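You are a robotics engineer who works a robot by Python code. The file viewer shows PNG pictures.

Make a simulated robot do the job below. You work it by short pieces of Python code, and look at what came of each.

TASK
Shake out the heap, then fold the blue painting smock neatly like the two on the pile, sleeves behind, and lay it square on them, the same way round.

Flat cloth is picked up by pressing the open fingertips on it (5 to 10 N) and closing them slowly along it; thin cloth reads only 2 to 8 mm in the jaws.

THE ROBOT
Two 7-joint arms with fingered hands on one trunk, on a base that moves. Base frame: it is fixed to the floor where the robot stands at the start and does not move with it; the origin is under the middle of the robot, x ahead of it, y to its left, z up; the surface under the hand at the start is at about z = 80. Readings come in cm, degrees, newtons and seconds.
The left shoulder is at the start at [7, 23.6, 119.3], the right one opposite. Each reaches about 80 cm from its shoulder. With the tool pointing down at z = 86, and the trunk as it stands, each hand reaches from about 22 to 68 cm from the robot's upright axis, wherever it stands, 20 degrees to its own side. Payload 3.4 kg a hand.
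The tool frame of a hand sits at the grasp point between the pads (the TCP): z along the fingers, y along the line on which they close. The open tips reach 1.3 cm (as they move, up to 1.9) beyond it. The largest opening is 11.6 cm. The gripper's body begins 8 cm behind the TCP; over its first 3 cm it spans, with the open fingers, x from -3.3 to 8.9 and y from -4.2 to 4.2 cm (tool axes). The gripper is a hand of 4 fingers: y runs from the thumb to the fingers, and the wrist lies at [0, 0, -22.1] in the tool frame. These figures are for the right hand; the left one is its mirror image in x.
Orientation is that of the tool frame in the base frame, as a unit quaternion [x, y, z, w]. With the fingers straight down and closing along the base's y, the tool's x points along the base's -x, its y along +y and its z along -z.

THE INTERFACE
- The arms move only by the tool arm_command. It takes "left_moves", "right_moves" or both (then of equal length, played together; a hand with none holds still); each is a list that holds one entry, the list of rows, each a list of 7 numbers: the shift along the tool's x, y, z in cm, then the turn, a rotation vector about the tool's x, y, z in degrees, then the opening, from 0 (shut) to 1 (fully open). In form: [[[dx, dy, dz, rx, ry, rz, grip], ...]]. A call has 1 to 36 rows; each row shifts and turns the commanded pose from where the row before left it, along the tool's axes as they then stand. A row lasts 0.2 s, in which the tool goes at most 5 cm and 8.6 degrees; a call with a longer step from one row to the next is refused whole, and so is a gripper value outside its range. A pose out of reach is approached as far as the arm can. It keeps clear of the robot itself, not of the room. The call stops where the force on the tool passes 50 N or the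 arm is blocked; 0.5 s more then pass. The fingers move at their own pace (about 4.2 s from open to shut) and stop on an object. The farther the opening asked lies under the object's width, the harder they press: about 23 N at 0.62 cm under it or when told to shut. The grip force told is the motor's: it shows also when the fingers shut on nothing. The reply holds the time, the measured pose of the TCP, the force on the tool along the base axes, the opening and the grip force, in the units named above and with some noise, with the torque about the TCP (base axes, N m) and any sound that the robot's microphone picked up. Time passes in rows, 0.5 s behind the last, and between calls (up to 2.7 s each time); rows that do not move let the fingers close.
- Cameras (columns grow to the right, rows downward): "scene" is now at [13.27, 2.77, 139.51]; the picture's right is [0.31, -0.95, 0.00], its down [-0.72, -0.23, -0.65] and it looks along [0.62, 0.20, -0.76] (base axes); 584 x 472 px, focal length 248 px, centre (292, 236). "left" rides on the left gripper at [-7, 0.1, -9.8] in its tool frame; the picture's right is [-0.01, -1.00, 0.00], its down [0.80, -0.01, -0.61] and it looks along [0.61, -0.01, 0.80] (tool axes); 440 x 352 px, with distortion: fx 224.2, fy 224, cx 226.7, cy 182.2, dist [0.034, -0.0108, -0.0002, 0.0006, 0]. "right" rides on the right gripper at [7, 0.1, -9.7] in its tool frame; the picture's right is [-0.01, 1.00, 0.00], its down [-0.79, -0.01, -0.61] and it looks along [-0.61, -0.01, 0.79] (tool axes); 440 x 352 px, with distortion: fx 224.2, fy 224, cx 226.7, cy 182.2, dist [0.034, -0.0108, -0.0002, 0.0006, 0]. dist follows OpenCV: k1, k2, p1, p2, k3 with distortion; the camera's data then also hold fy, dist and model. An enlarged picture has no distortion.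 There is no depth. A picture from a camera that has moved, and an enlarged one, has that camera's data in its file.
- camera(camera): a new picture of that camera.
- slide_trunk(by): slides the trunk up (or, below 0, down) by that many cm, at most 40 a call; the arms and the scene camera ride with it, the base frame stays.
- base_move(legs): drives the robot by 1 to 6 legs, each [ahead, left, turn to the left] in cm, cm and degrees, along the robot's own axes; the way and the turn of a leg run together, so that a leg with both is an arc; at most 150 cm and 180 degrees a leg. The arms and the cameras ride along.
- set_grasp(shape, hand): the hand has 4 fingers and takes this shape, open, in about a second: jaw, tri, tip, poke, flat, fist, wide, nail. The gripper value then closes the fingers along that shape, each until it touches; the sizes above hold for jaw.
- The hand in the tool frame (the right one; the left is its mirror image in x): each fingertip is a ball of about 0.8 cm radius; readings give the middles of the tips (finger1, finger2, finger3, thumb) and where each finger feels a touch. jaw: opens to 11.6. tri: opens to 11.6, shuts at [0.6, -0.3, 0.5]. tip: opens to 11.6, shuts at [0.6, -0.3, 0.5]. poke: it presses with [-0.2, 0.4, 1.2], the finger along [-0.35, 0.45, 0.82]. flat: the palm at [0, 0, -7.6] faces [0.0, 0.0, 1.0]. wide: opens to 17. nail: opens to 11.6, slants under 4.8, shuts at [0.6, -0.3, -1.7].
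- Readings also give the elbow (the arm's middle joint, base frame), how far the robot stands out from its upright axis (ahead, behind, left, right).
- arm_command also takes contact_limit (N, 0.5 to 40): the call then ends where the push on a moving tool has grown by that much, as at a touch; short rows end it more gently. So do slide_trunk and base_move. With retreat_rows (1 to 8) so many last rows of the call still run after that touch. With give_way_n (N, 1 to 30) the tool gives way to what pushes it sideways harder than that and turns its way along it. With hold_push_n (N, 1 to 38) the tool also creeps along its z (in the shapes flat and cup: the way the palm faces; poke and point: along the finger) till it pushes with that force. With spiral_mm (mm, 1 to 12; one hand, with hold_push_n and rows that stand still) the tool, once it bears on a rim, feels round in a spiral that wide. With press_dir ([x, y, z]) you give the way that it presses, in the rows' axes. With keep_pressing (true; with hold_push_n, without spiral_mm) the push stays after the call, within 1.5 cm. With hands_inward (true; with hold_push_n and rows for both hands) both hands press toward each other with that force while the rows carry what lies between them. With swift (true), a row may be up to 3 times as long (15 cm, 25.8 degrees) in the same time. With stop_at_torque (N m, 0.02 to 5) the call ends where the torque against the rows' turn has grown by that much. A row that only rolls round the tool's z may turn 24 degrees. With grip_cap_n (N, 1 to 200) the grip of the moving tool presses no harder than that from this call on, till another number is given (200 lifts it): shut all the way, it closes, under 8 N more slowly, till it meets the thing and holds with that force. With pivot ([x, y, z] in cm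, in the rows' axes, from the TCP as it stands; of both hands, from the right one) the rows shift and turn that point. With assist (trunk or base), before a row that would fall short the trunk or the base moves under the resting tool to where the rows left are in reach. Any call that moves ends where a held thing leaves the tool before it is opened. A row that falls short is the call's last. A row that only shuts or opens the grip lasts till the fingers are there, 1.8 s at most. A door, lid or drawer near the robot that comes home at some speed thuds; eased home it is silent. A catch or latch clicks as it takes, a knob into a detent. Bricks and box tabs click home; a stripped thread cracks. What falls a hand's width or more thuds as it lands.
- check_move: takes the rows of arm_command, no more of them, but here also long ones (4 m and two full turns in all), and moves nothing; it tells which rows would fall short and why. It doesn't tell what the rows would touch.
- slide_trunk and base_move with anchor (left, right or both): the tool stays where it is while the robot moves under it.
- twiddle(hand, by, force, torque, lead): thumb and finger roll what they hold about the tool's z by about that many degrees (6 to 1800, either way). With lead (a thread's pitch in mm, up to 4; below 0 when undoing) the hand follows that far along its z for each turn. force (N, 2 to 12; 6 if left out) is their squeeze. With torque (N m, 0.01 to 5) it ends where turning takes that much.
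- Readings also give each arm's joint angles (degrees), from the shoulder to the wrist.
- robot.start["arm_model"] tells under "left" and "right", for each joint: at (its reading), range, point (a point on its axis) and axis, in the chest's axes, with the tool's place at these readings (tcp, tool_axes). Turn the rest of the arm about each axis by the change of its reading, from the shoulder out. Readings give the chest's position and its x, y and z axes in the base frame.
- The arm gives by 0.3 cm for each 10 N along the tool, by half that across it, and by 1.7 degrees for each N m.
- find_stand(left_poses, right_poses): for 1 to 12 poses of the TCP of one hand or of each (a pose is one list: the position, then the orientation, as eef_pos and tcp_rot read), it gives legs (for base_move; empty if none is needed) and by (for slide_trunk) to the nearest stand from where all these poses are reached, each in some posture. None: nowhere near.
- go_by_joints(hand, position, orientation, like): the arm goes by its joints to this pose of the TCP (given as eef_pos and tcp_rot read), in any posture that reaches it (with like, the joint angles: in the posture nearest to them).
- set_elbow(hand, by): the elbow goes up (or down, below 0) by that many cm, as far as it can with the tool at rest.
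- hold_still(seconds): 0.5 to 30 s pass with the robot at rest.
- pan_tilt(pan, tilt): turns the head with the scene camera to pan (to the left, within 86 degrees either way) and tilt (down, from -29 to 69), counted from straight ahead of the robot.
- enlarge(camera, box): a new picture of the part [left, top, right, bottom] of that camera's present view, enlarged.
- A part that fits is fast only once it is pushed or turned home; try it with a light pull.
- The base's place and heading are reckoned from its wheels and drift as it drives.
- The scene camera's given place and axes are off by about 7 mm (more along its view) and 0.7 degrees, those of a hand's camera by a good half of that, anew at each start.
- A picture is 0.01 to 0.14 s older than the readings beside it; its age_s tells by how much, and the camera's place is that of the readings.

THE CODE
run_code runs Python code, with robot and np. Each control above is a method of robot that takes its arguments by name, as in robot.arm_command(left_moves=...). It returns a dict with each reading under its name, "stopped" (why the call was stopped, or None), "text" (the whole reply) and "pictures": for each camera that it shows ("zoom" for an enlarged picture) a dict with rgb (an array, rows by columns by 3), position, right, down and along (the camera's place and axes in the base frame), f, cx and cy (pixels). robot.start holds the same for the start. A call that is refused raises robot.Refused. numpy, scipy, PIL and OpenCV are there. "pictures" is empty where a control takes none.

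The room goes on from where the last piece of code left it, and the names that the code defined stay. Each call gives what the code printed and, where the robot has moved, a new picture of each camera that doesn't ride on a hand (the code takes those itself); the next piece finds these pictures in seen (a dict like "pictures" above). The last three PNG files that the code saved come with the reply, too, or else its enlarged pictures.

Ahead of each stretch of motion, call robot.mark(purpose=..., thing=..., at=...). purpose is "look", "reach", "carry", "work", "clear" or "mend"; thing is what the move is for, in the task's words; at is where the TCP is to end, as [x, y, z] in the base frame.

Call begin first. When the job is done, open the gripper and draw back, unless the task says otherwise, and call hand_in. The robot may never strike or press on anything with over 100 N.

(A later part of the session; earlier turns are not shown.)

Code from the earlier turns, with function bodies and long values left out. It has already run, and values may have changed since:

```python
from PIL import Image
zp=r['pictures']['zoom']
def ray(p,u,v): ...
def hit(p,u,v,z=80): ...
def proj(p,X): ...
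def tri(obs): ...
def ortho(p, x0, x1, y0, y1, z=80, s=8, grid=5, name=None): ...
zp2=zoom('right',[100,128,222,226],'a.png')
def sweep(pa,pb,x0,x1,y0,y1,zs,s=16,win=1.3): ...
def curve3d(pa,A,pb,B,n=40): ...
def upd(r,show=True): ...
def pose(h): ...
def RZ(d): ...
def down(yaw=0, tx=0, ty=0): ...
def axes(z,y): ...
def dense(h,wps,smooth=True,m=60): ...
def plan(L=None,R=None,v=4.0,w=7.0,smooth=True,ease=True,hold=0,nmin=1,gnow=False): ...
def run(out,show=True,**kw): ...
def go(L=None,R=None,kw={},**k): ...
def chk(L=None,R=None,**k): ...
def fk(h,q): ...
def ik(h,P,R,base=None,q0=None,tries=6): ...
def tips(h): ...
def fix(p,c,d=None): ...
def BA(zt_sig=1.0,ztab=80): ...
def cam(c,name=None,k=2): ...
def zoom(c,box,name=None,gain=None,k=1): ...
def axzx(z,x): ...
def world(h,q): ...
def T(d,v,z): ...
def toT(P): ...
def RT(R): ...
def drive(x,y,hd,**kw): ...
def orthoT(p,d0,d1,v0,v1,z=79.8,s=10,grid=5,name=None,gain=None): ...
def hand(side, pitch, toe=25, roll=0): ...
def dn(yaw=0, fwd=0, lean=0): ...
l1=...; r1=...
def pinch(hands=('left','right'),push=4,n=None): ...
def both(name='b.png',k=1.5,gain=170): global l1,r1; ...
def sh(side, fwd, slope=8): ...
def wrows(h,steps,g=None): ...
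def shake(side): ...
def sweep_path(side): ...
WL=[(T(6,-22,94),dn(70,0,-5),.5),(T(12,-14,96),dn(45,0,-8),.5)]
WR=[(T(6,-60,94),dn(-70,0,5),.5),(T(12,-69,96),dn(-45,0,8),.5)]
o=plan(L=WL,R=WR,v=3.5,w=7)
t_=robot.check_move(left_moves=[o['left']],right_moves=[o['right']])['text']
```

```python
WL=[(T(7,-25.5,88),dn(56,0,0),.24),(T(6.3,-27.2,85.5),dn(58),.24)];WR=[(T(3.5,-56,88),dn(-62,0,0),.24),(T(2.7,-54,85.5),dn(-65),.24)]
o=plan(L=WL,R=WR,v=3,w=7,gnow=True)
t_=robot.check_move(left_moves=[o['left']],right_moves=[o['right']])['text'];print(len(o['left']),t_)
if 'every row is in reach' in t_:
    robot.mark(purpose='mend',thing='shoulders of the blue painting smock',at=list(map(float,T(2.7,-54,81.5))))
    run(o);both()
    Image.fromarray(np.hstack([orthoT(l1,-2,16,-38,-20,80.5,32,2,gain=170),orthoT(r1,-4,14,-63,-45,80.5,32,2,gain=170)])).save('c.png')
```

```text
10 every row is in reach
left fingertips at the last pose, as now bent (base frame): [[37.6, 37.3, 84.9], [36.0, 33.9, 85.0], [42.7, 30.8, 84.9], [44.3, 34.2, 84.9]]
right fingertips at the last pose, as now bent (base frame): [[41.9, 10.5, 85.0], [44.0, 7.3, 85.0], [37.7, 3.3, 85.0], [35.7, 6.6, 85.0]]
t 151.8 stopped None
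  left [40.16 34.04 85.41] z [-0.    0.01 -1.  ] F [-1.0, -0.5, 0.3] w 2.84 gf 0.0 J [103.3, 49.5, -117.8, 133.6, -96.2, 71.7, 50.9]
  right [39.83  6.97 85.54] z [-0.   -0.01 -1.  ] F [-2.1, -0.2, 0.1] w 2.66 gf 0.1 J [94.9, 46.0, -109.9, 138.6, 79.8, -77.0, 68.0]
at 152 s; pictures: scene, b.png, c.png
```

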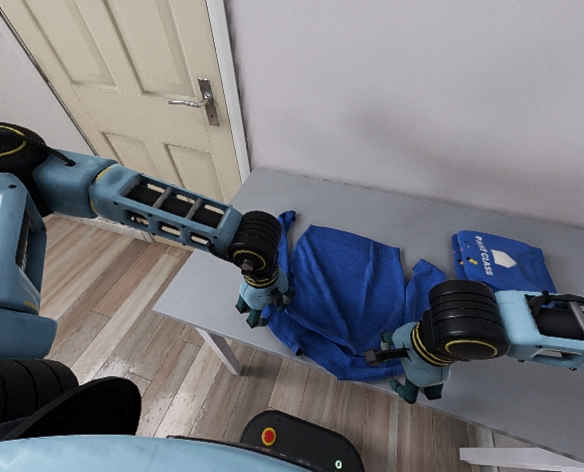

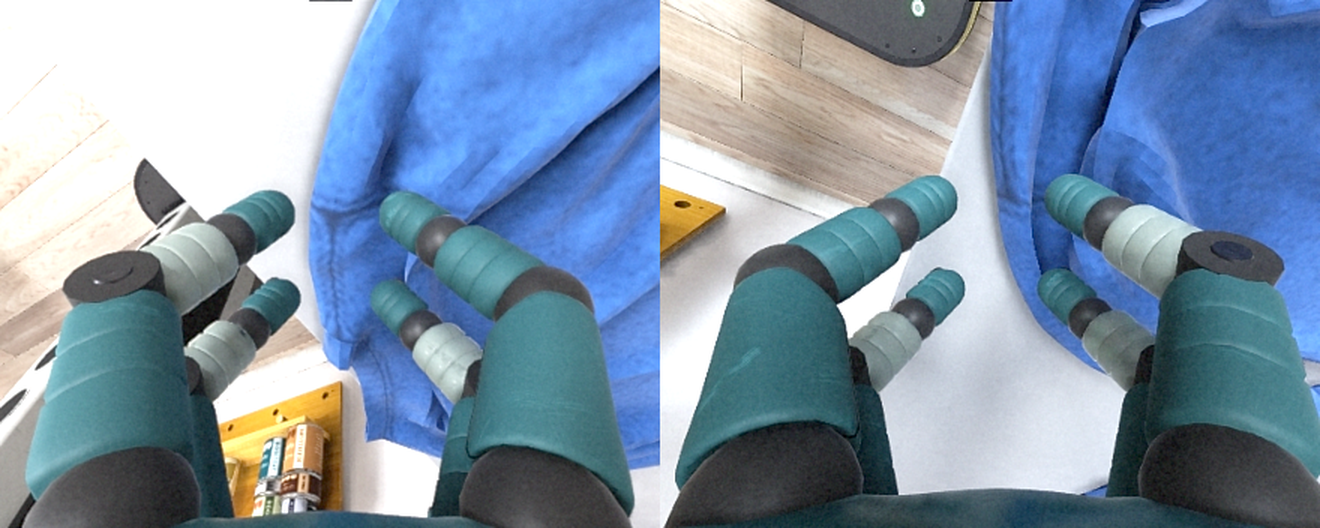

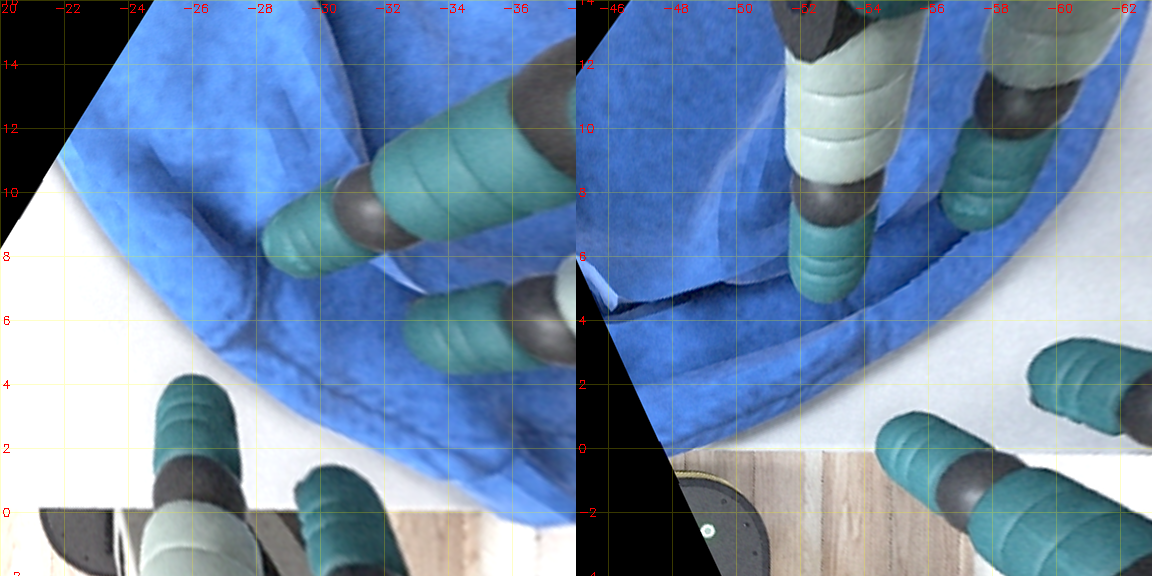

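```python
go(L=[(T(5.9,-27.2,81.7),dn(56))],R=[(T(3.1,-54.4,81.7),dn(-65))],v=2,w=5)
run({h:[[0,0,0,0,0,0,.24]]*3 for h in('left','right')},hold_push_n=6,show=False)
pinch(push=6,n=3);both()
```

```text
t 152.9 stopped None
  left [39.8  33.9  81.77] z [ 0.  0. -1.] F [-1.1, -0.8, 0.6] w 2.84 gf 0.2 J [98.3, 47.9, -120.7, 131.8, -102.8, 68.2, 50.7]
  right [40.33  6.57 81.66] z [ 0.    0.01 -1.  ] F [-2.1, 0.1, 0.5] w 2.66 gf 0.1 J [90.0, 46.3, -113.9, 135.8, 72.0, -73.3, 67.0]
t 156.6 stopped None
  left [39.81 33.94 81.36] z [ 0.  0. -1.] F [-0.5, -1.4, 4.5] w 0.94 gf 22.8 J [97.7, 47.9, -121.0, 131.6, -103.8, 67.7, 50.8]
  right [40.36  6.55 81.32] z [ 0.    0.01 -1.  ] F [-2.2, 0.6, 6.7] w 0.76 gf 22.8 J [89.4, 46.3, -114.0, 135.4, 71.3, -73.0, 67.4]
left [[-1.84, 0.7, 0.26], [1.88, 0.76, 0.35], [1.93, -0.95, 0.32], [-1.87, -0.95, 0.35]] None
right [[1.94, 0.78, 0.24], [-1.94, 0.76, 0.19], [-1.89, -0.84, 0.32], [1.84, -0.74, 0.33]] [None, None, None, [1.5, -0.69, 1.15]]
at 157 s; pictures: scene, b.png
```

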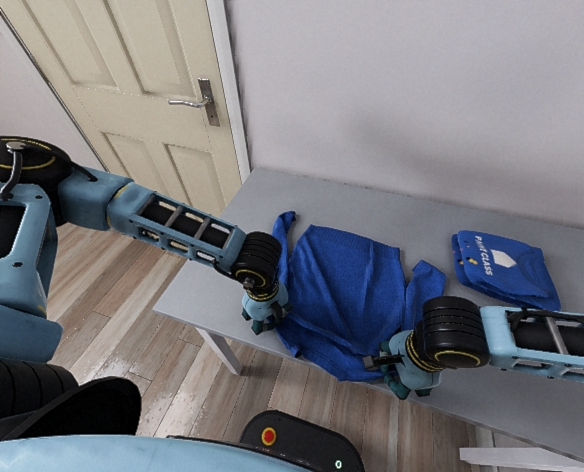

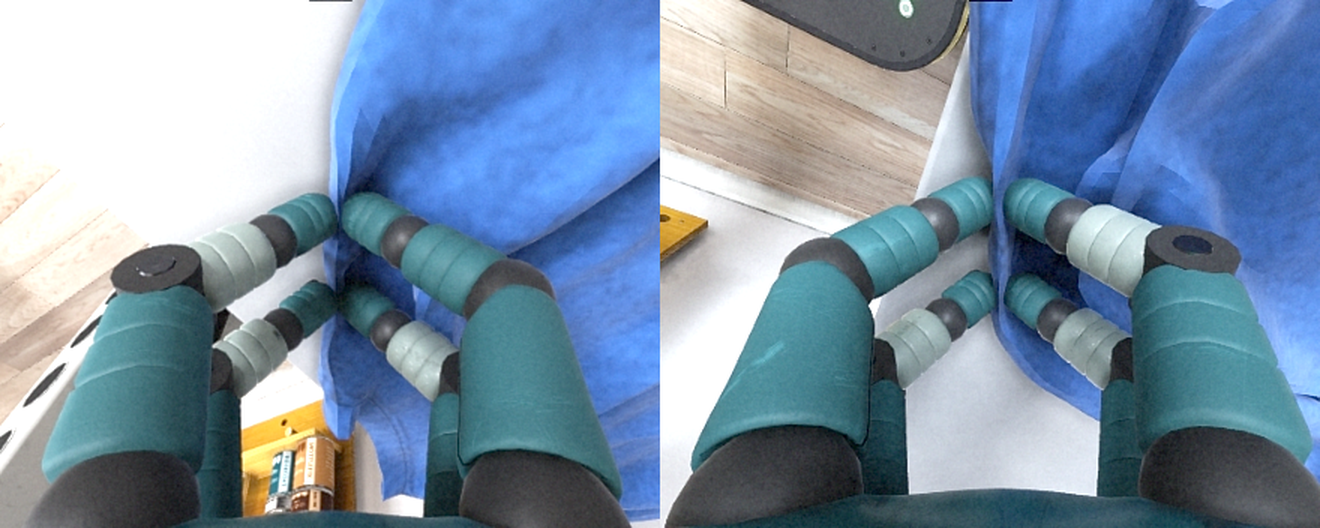

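```python
VC=-41;hw=13.7
WL=[(T(11,-27.3,91),dn(70,5,-5)),(T(26,VC+hw,107),sh(1,25,12)),(T(40,VC+hw,125),sh(1,48,12))]
WR=[(T(9.5,-54.6,91),dn(-74,5,5)),(T(26,VC-hw,107),sh(-1,25,12)),(T(40,VC-hw,125),sh(-1,48,12))]
o=plan(L=WL,R=WR,v=3.2,w=6)
t_=robot.check_move(left_moves=[o['left']],right_moves=[o['right']])['text'];print(len(o['left']),t_)
if 'every row is in reach' in t_:
    robot.mark(purpose='mend',thing='hang out the pleat in the blue painting smock',at=list(map(float,T(40,VC,125))))
    r=run(o)
    if not r['stopped']:
        st=[(0,0,4),(0,0,0),(0,0,-8),(0,0,0),(0,0,8),(0,0,0),(0,0,-6),(0,0,0),(0,0,0),(0,0,0)]
        run({h:wrows(h,st) for h in('left','right')},swift=True)
    s1=zoom('scene',[200,20,500,300],'a.png',170,2);both()
```

```text
21 every row is in reach
left fingertips at the last pose, as now bent (base frame): [[73.3, 39.9, 123.8], [73.3, 36.1, 124.3], [74.4, 36.2, 125.5], [74.5, 40.0, 124.9]]
right fingertips at the last pose, as now bent (base frame): [[77.1, 13.0, 125.5], [78.1, 9.4, 124.9], [77.1, 9.3, 123.7], [76.1, 12.9, 124.2]]
t 162.3 stopped None
  left [ 73.64  38.09 124.7 ] z [ 0.75 -0.12 -0.65] F [-2.0, -0.3, -0.5] w 0.83 gf 23.2 J [121.6, 33.1, -92.5, 72.0, -89.9, 67.1, 37.3]
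  right [ 77.03  11.04 124.73] z [ 0.69  0.3  -0.66] F [-2.9, 0.6, -1.6] w 0.72 gf 22.8 J [117.1, 30.0, -85.1, 70.9, 84.2, -70.9, 38.8]
t 164.9 stopped None
  left [ 73.64  38.07 122.71] z [ 0.75 -0.12 -0.65] F [-2.1, -0.1, -0.2] w 0.83 gf 22.6 J [120.6, 34.9, -94.2, 75.7, -91.1, 64.8, 39.4]
  right [ 76.93  11.07 122.68] z [ 0.69  0.3  -0.66] F [-2.9, 0.7, -1.5] w 0.72 gf 23.3 J [116.1, 32.1, -87.1, 75.0, 83.4, -68.5, 41.2]
at 167 s; pictures: scene, a.png, b.png
```

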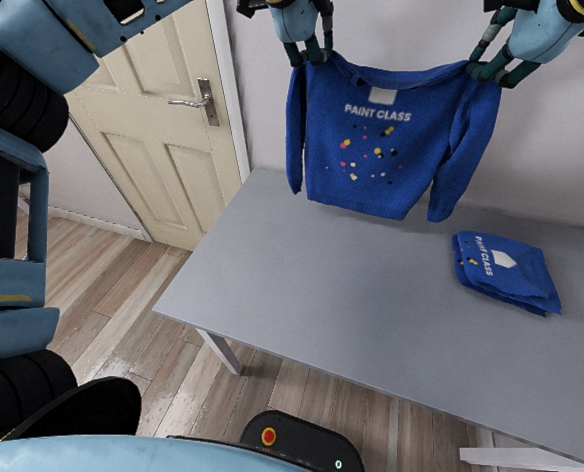

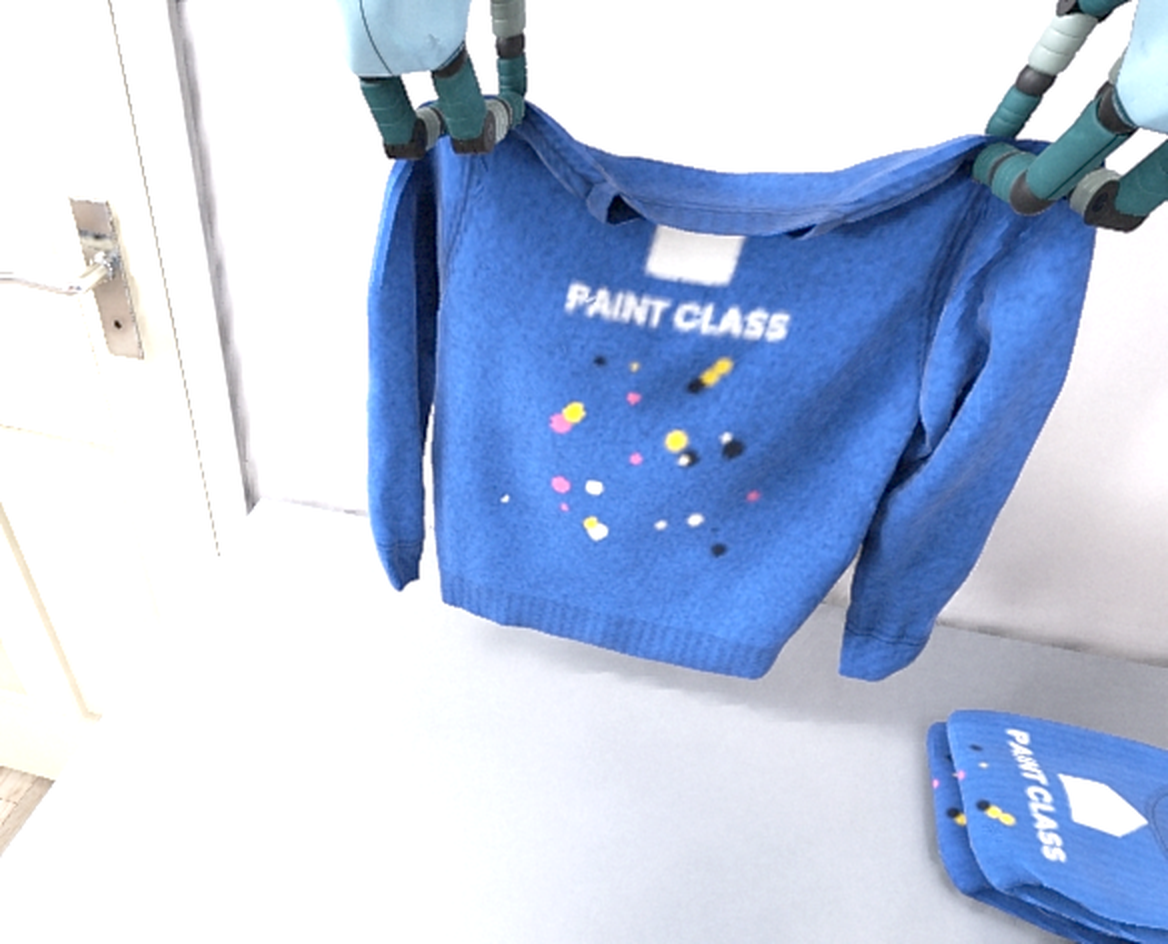

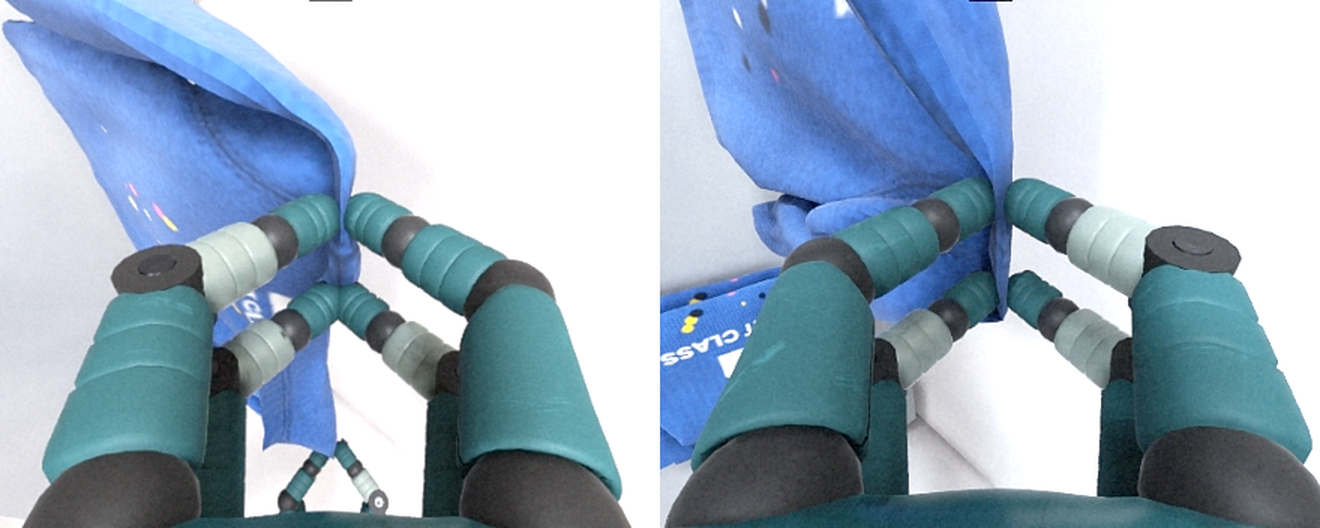

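```python
hw=14.4
path=[(47,120.5,42),(42.5,114.5,32),(28,99.5,12),(13,86.5,-5)]
WL=[(T(d_,VC+hw,z_),sh(1,f,12)) for d_,z_,f in path];WR=[(T(d_,VC-hw,z_),sh(-1,f,12)) for d_,z_,f in path]
o=plan(L=WL,R=WR,v=2.5,w=6)
t_=robot.check_move(left_moves=[o['left']],right_moves=[o['right']])['text'];print(len(o['left']),t_)
if 'every row is in reach' in t_:
    robot.mark(purpose='work',thing='lay the blue painting smock face down',at=list(map(float,T(9,VC,82.5))))
    run(o)
    s1=zoom('scene',[235,195,465,380],'a.png',170,2);both()
```

```text
25 every row is in reach
left fingertips at the last pose, as now bent (base frame): [[45.8, 37.0, 86.0], [46.6, 33.4, 86.7], [47.5, 33.5, 86.7], [47.3, 37.2, 85.7]]
right fingertips at the last pose, as now bent (base frame): [[50.8, 8.8, 86.7], [51.2, 5.1, 85.9], [49.7, 4.9, 86.0], [49.2, 8.5, 86.7]]
t 172.3 stopped None
  left [46.78 35.3  86.54] z [-0.06 -0.22 -0.97] F [-0.5, -1.0, 0.4] w 0.79 gf 23.1 J [96.1, 55.2, -108.4, 117.2, -82.5, 68.2, 59.3]
  right [50.17  6.87 86.62] z [-0.11  0.19 -0.97] F [-2.8, 0.1, -0.5] w 0.72 gf 23.5 J [87.9, 53.0, -98.9, 116.8, 93.9, -72.6, 63.0]
at 174 s; pictures: scene, a.png, b.png
```

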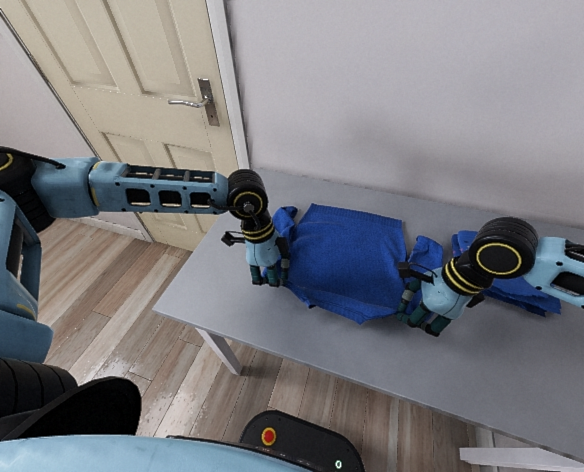

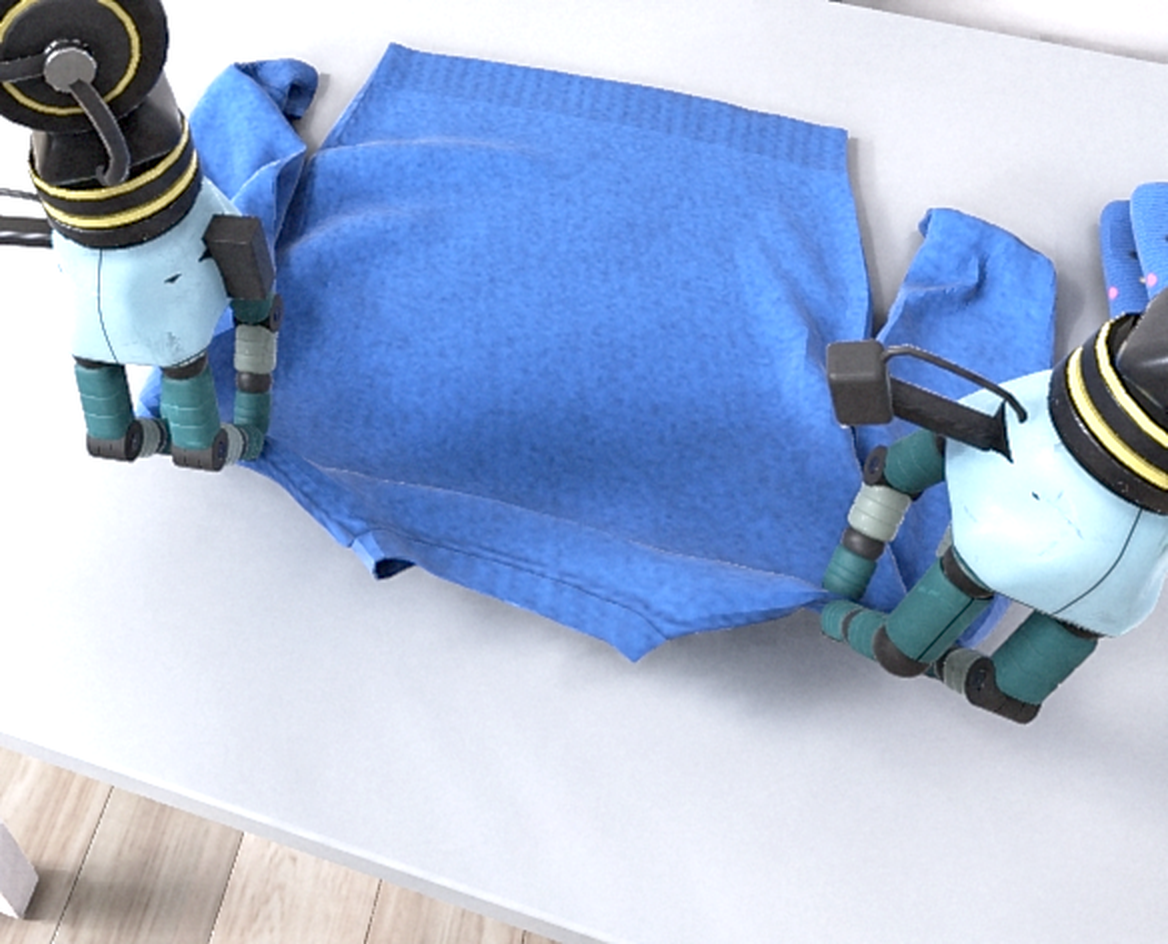

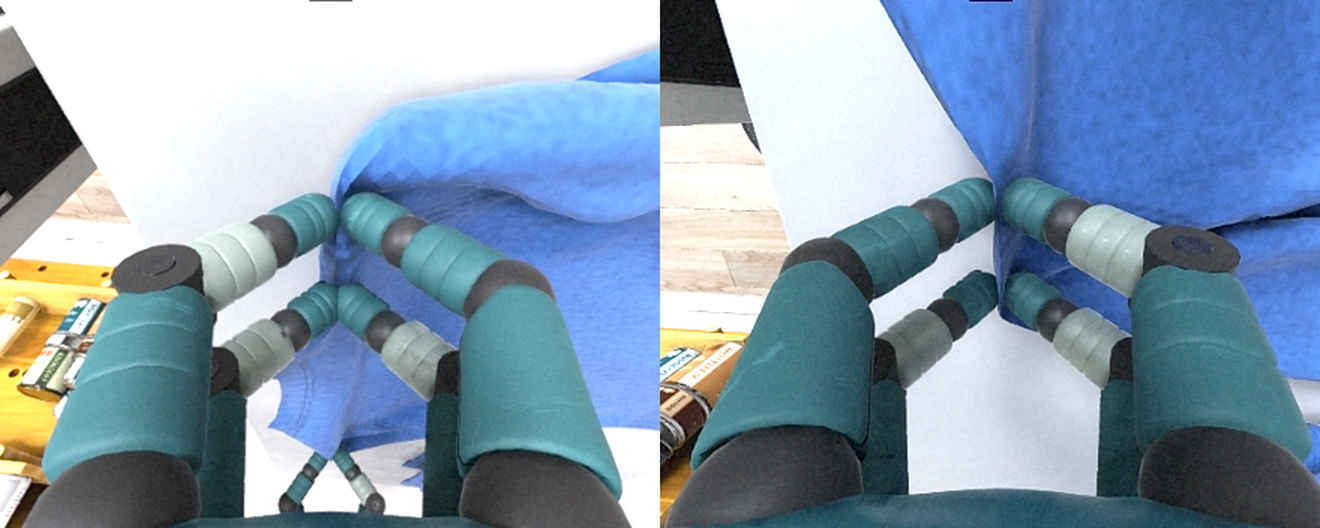

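```python
path=[(9.3,85,-5,8),(7.7,82.4,-3,4)]
go(L=[(T(d_,VC+hw,z_),sh(1,f,s)) for d_,z_,f,s in path],R=[(T(d_,VC-hw,z_),sh(-1,f,s)) for d_,z_,f,s in path],v=1.5,w=5)
robot.mark(purpose='clear',thing='shoulders of the blue painting smock',at=list(map(float,T(7.7,VC,90))))
run({h:[[0,0,0,0,0,0,.22]] for h in('left','right')},show=False)
WL=[(T(7.5,VC+hw+.5,87),sh(1,-3,4),.3),(T(18,-15,95),dn(45,0,-8),.5)];WR=[(T(7.5,VC-hw-.5,87),sh(-1,-3,4),.3),(T(18,-67,96),dn(-45,0,8),.5)]
go(L=WL,R=WR,v=3,w=7)
s1=zoom('scene',[235,190,465,380],'a.png',170,2);orthoT(s1,-2,48,-70,-12,80.4,18,2,'b.png',170);
```

```text
t 179.4 stopped None
  left [41.4  34.75 82.38] z [-0.05 -0.07 -1.  ] F [-0.9, -1.4, 0.1] w 0.79 gf 23.2 J [94.8, 52.9, -115.2, 127.6, -96.9, 68.5, 74.2]
  right [45.04  6.11 82.42] z [-0.06  0.07 -1.  ] F [-3.0, 0.6, 0.1] w 0.72 gf 22.9 J [86.5, 51.0, -106.2, 126.5, 80.8, -72.8, 76.4]
t 183.7 stopped None
  left [50.29 47.5  95.  ] z [ 0.02 -0.14 -0.99] F [-0.9, -0.8, 0.4] w 5.72 gf 0.1 J [106.9, 67.4, -104.9, 109.4, -77.8, 83.2, -4.4]
  right [56.55 -4.07 96.09] z [-0.01  0.14 -0.99] F [-2.1, 0.1, -0.4] w 5.69 gf 0.1 J [99.7, 65.7, -94.6, 110.4, 100.6, -86.8, -0.3]
at 184 s; pictures: scene, a.png, b.png
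```

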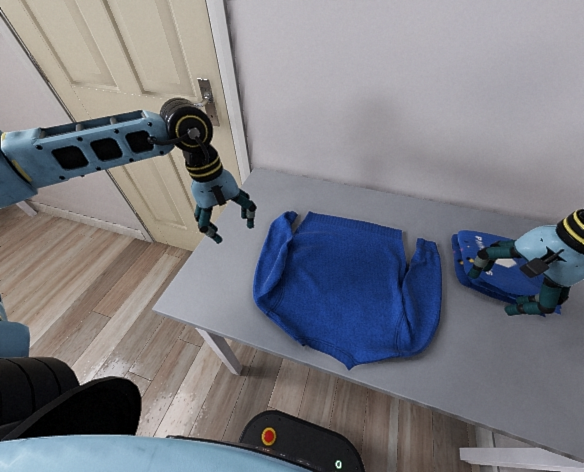

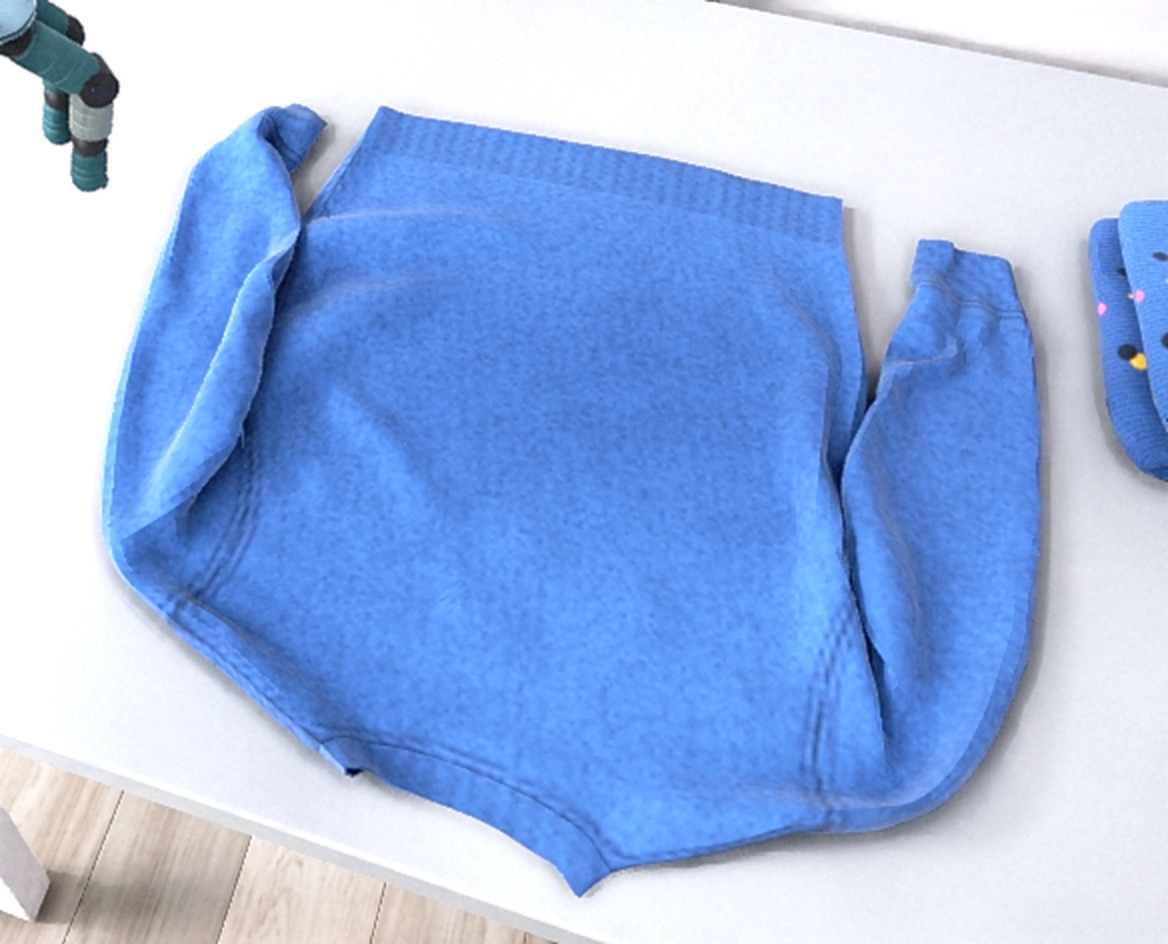

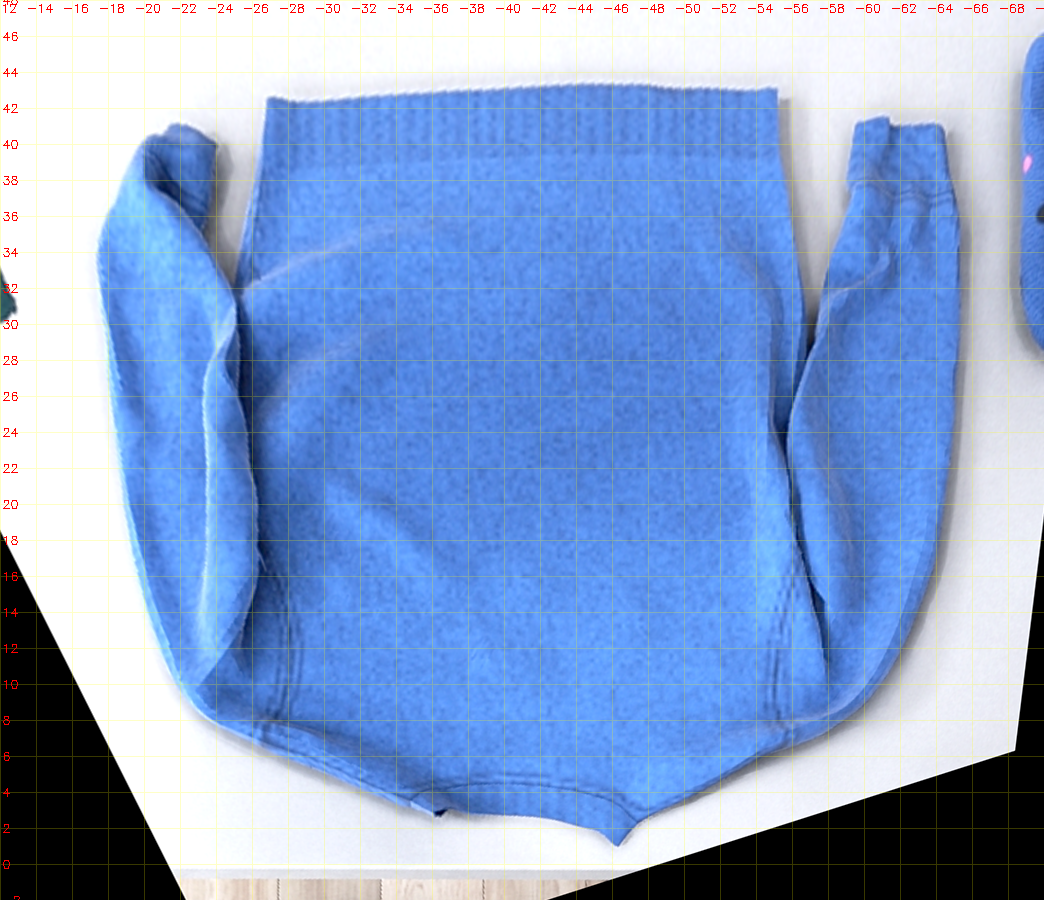

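```python
zpf,zp2f=fix(zp,'scene'),fix(zp2,'right')
for n,A_,B_ in [('apex',(321,209),(197,209)),('collar near',(452,302),(69,147)),('collar far',(430,182),(119,254)),('hem near top',(465,382),(34,63)),('hem near bot',(423,405),(70,42)),('hem far',(431,145),(130,297)),('shoulder near',(428,321),(81,110))]:
    X,e=tri([(zpf,*A_),(zp2f,*B_)]);print(n,toT(X),e)
Image.fromarray(np.hstack([orthoT(zpf,20,50,-94,-64,85.3,18,2,gain=170),orthoT(zp2f,20,50,-94,-64,85.3,18,2,gain=170)])).save('a.png')
r1=cam('right','b.png',2);print(proj(r1,T(34,-78,84))*2)
s2=zoom('scene',[445,225,570,325],'c.png',170,2)
```

```text
apex [ 34.37 -80.51  85.61] [0.0, 0.0]
collar near [ 29.65 -87.5   84.23] [0.02, 0.02]
collar far [ 36.9  -86.54  86.36] [0.13, 0.13]
hem near top [ 23.85 -87.07  84.26] [0.02, 0.02]
hem near bot [ 23.91 -85.93  81.82] [0.02, 0.02]
hem far [ 41.68 -87.95  85.24] [0.02, 0.02]
shoulder near [ 26.52 -84.96  85.65] [0.14, 0.14]
[[488.84 491.22]]
at 184 s; pictures: a.png, b.png, c.png
```

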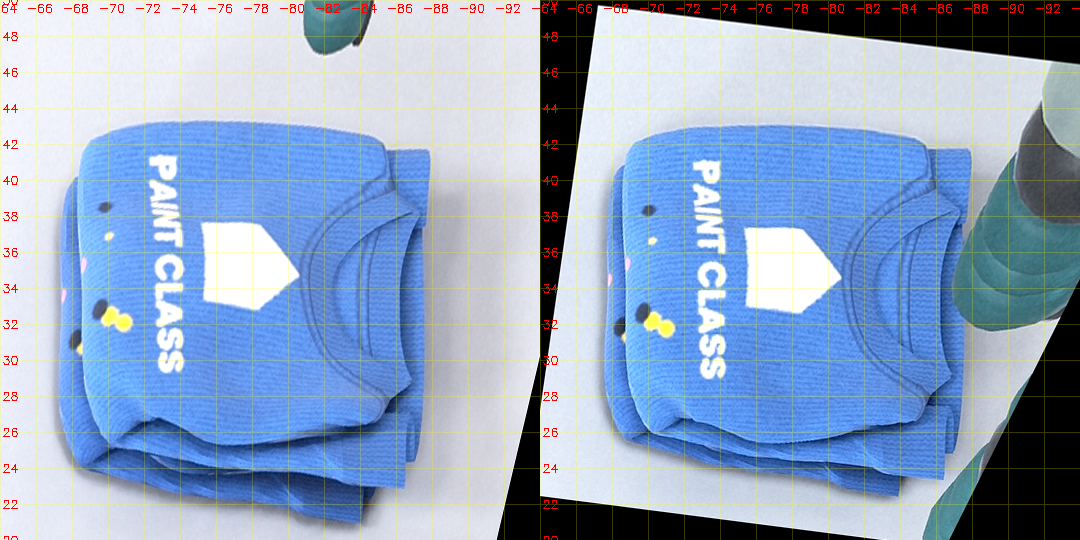

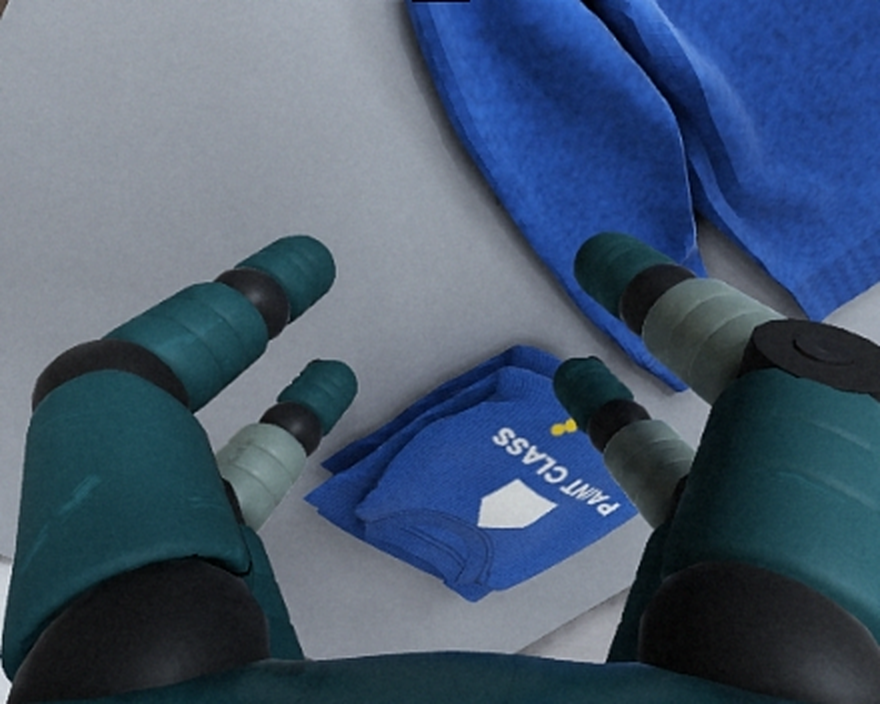

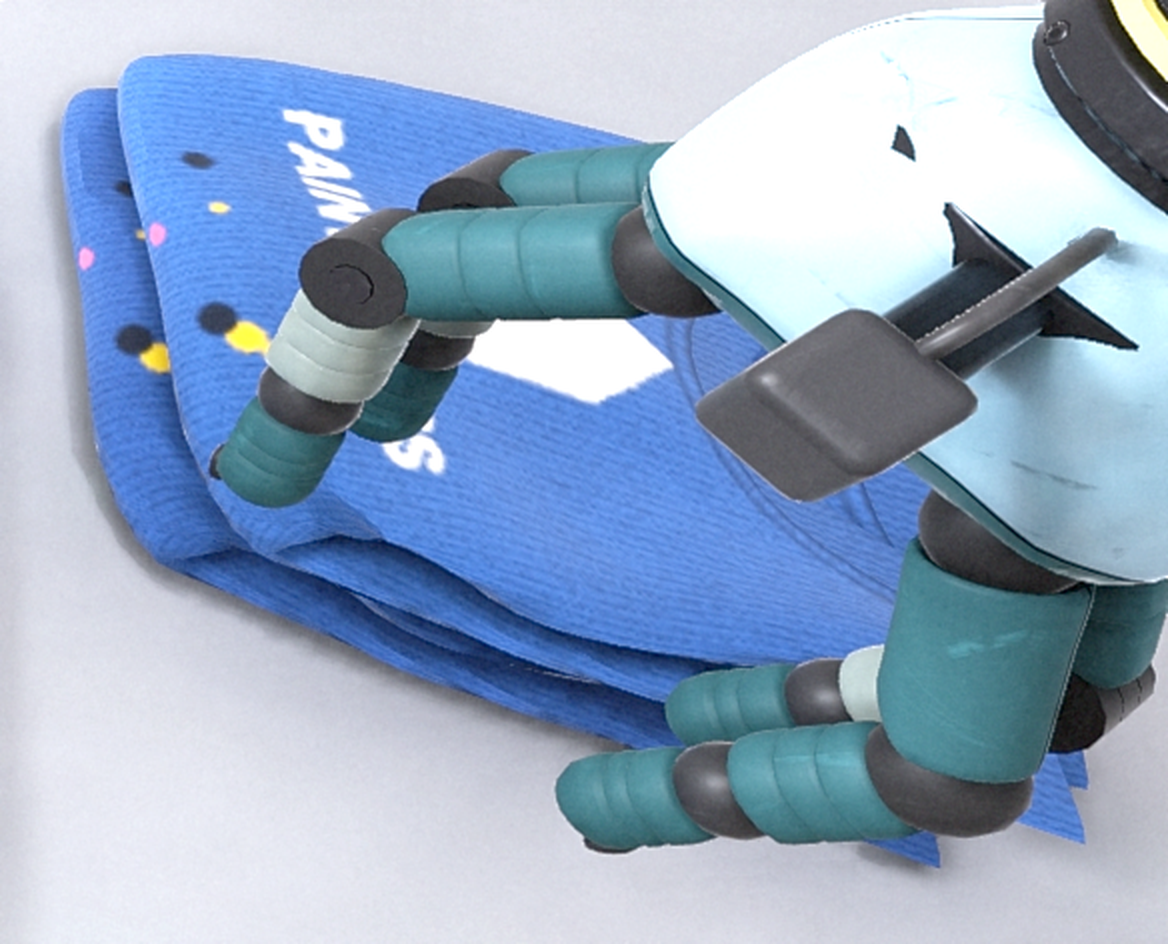

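```python
robot.mark(purpose='reach',thing='right cuff of the blue painting smock',at=list(map(float,T(39.8,-62,81.5))))
drive(*T(-17,-42,0)[:2],7)
WR=[(T(39.5,-62,87),dn(90),.26)]
o=plan(R=WR,v=3,w=7.5,gnow=True)
t_=robot.check_move(right_moves=[o['right']])['text'];print(len(o['right']),t_)
if 'every row is in reach' in t_:
    run(o);r1=cam('right');l1=cam('left')
    s1=cam('scene')
    Image.fromarray(np.hstack([orthoT(r1,30,48,-70,-52,80.4,32,2,gain=170),orthoT(s1,30,48,-70,-52,80.4,32,2,gain=170)])).save('c.png')
    s2=zoom('scene',[225,190,315,270],'a.png',170,2)
```

```text
t 185.2 stopped None
  left [59.58 48.66 94.9 ] z [ 0.02 -0.14 -0.99] F [-0.9, -0.3, -0.2] w 5.72 gf 0.1 J [106.8, 67.3, -104.9, 109.3, -77.8, 83.2, -4.4]
  right [65.76 -2.96 95.93] z [-0.02  0.13 -0.99] F [-2.0, -0.1, 0.2] w 5.69 gf 0.0 J [99.6, 65.6, -94.7, 110.3, 100.5, -86.8, -0.4]
[18.52, 16.39, 6.9]
21 every row is in reach
right fingertips at the last pose, as now bent (base frame): [[73.8, 1.1, 86.6], [73.5, 4.9, 86.6], [80.6, 5.8, 86.7], [81.2, 2.1, 86.6]]
t 189.9 stopped None
  left [59.43 48.68 94.96] z [ 0.02 -0.14 -0.99] F [-0.7, -0.7, 0.3] w 5.72 gf 0.0 J [106.9, 67.5, -104.9, 109.5, -77.9, 83.2, -4.3]
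  right [77.22  3.46 87.1 ] z [ 0. -0. -1.] F [2.4, -0.1, 0.5] w 2.99 gf 0.1 J [88.6, 33.9, -97.0, 72.3, 91.0, -82.2, -141.4]
at 190 s; pictures: scene, c.png, a.png
```

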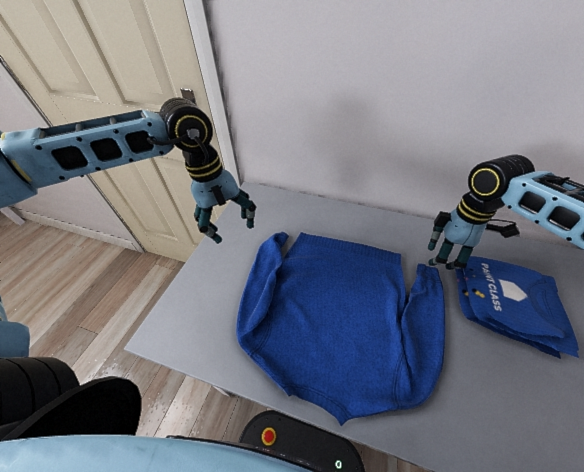

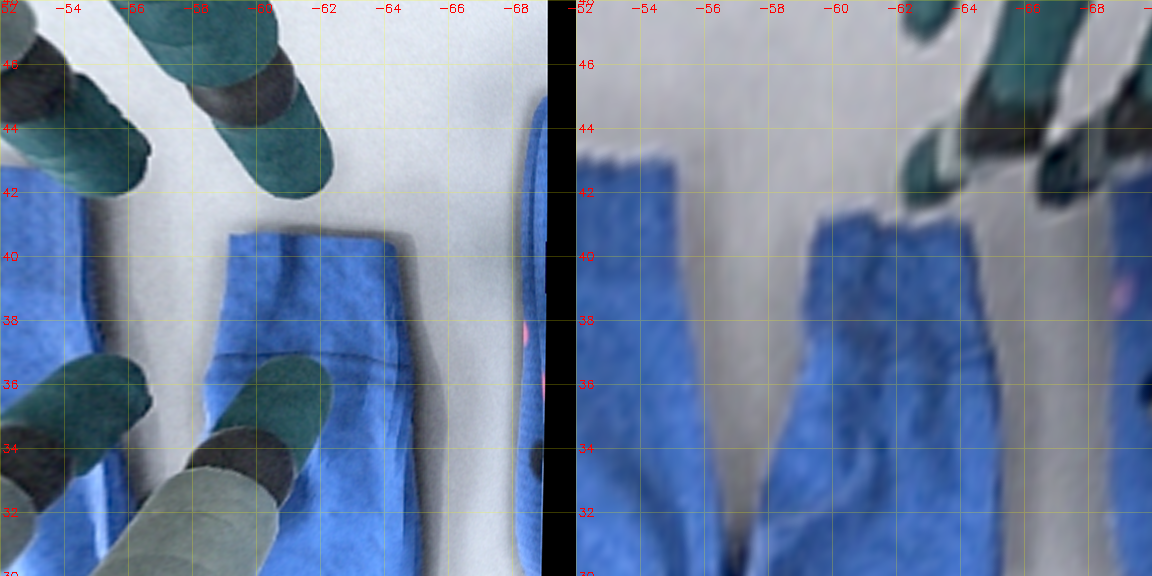

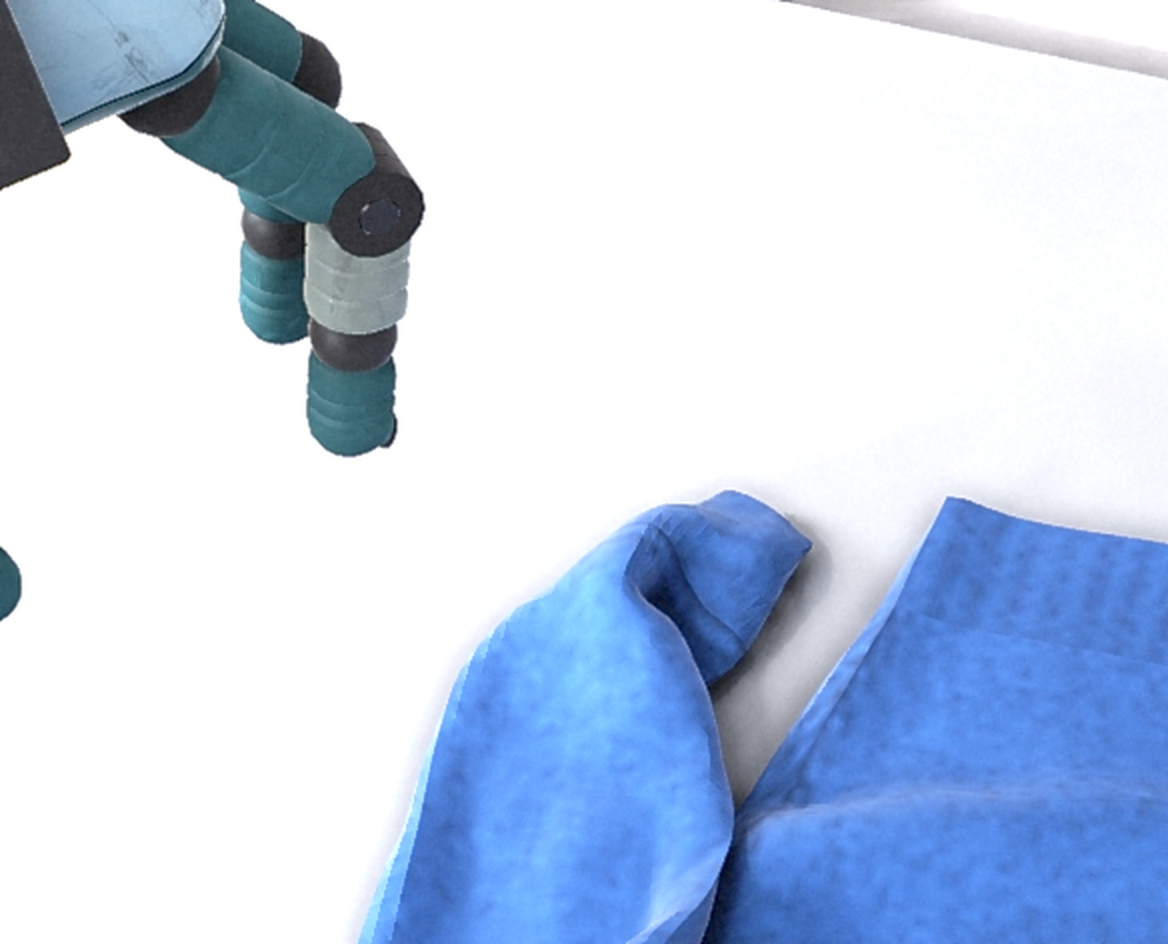

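```python
go(R=[(T(39.3,-61.8,81.7),dn(90))],v=2,w=5)
run({'right':[[0,0,0,0,0,0,.26]]*3},hold_push_n=6,show=False)
pinch(('right',),push=6,n=3);r1=zoom('right',[110,20,340,220],'a.png',170,2)
```

```text
t 191.6 stopped None
  left [59.42 48.68 94.96] z [ 0.02 -0.14 -0.99] F [-0.7, -0.3, 0.7] w 5.72 gf 0.0 J [106.9, 67.5, -104.9, 109.5, -77.8, 83.2, -4.3]
  right [77.11  3.73 81.69] z [ 0. -0. -1.] F [3.1, -0.3, 0.8] w 2.99 gf 0.1 J [82.8, 31.9, -97.8, 69.2, 88.0, -76.9, -141.9]
t 194.8 stopped None
  left [59.39 48.69 94.97] z [ 0.02 -0.14 -0.99] F [-0.8, -0.6, 0.1] w 5.72 gf 0.1 J [106.8, 67.4, -104.9, 109.4, -77.8, 83.1, -4.3]
  right [77.15  3.74 81.32] z [ 0. -0. -1.] F [2.3, -1.0, 6.5] w 1.26 gf 22.8 J [82.2, 31.4, -97.7, 68.3, 87.9, -76.6, -142.3]
right [[2.03, 0.78, 0.05], [-1.84, 0.84, 0.17], [-1.89, -0.73, 0.04], [1.83, -0.74, 0.23]] None
at 195 s; pictures: scene, a.png
```

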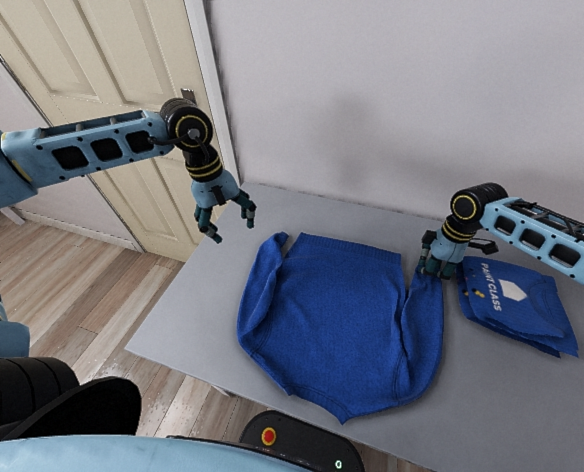

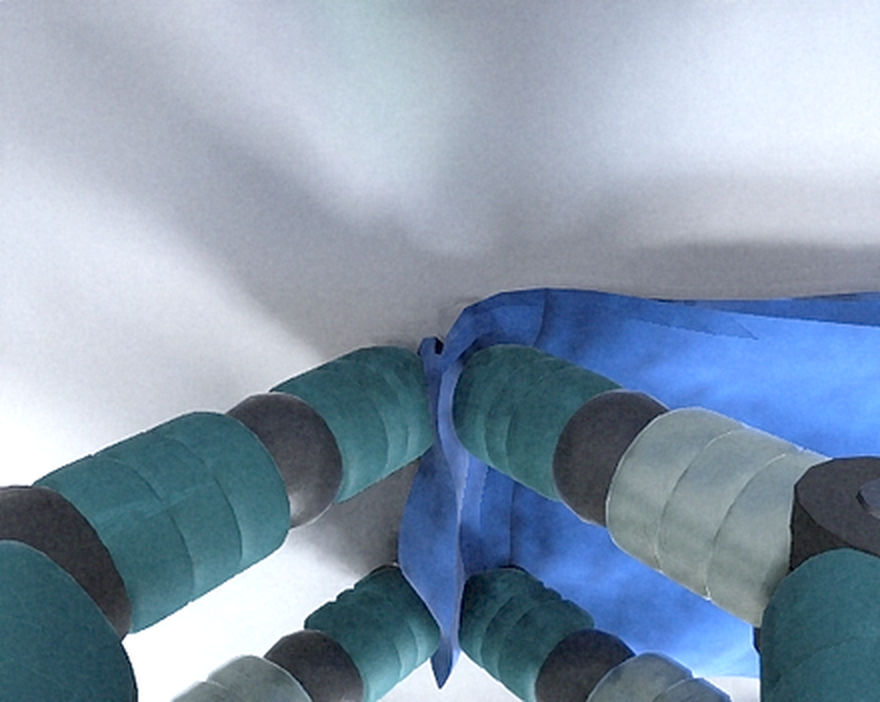

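```python
VC=-41.0
WR=[(T(38,-62,90),dn(72,0,0)),(T(36,-56,100.5),dn(35,5,0)),(T(35.3,-45,103.5),dn(0,8,5)),(T(35.3,-34.5,98),dn(-35,10,10)),(T(35.3,-29.5,91),dn(-52,10,12))]
WL=[(T(29,-12,96),dn(25,0,-6)),(T(32,-8,96.5),dn(0,0,-4)),(T(34,-5,97),dn(-25,0,-2)),(T(35,-4,97),dn(-45,0,0)),(T(35,-4,97),dn(-55,0,0))]
o=plan(L=WL,R=WR,v=2.2,w=6)
t_=robot.check_move(left_moves=[o['left']],right_moves=[o['right']])['text'];print(len(o['right']),t_)
if 'every row is in reach' in t_:
    robot.mark(purpose='work',thing='fold the right sleeve of the blue painting smock behind',at=list(map(float,T(39,-40,83))))
    run(o)
    s1=zoom('scene',[215,200,465,440],'a.png',170,2);orthoT(s1,-2,48,-70,-12,80.8,18,2,'b.png',170);
```

```text
29 every row is in reach
left fingertips at the last pose, as now bent (base frame): [[69.9, 61.5, 96.5], [67.3, 64.3, 96.5], [61.8, 59.3, 96.5], [64.4, 56.5, 96.5]]
right fingertips at the last pose, as now bent (base frame): [[68.4, 37.0, 91.2], [71.0, 34.3, 90.9], [69.9, 33.2, 90.5], [67.3, 35.9, 90.6]]
t 201.9 stopped None
  left [65.88 60.45 97.01] z [-0.01 -0.   -1.  ] F [0.5, 0.8, 0.1] w 5.72 gf 0.0 J [104.7, 59.3, -101.9, 80.5, -82.7, 92.1, -124.3]
  right [69.09 35.1  90.94] z [ 0.15  0.23 -0.96] F [-2.0, 0.3, -0.7] w 1.15 gf 23.2 J [90.3, -2.9, -94.3, 64.4, 87.3, -70.8, 30.7]
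at 202 s; pictures: scene, a.png, b.png
```

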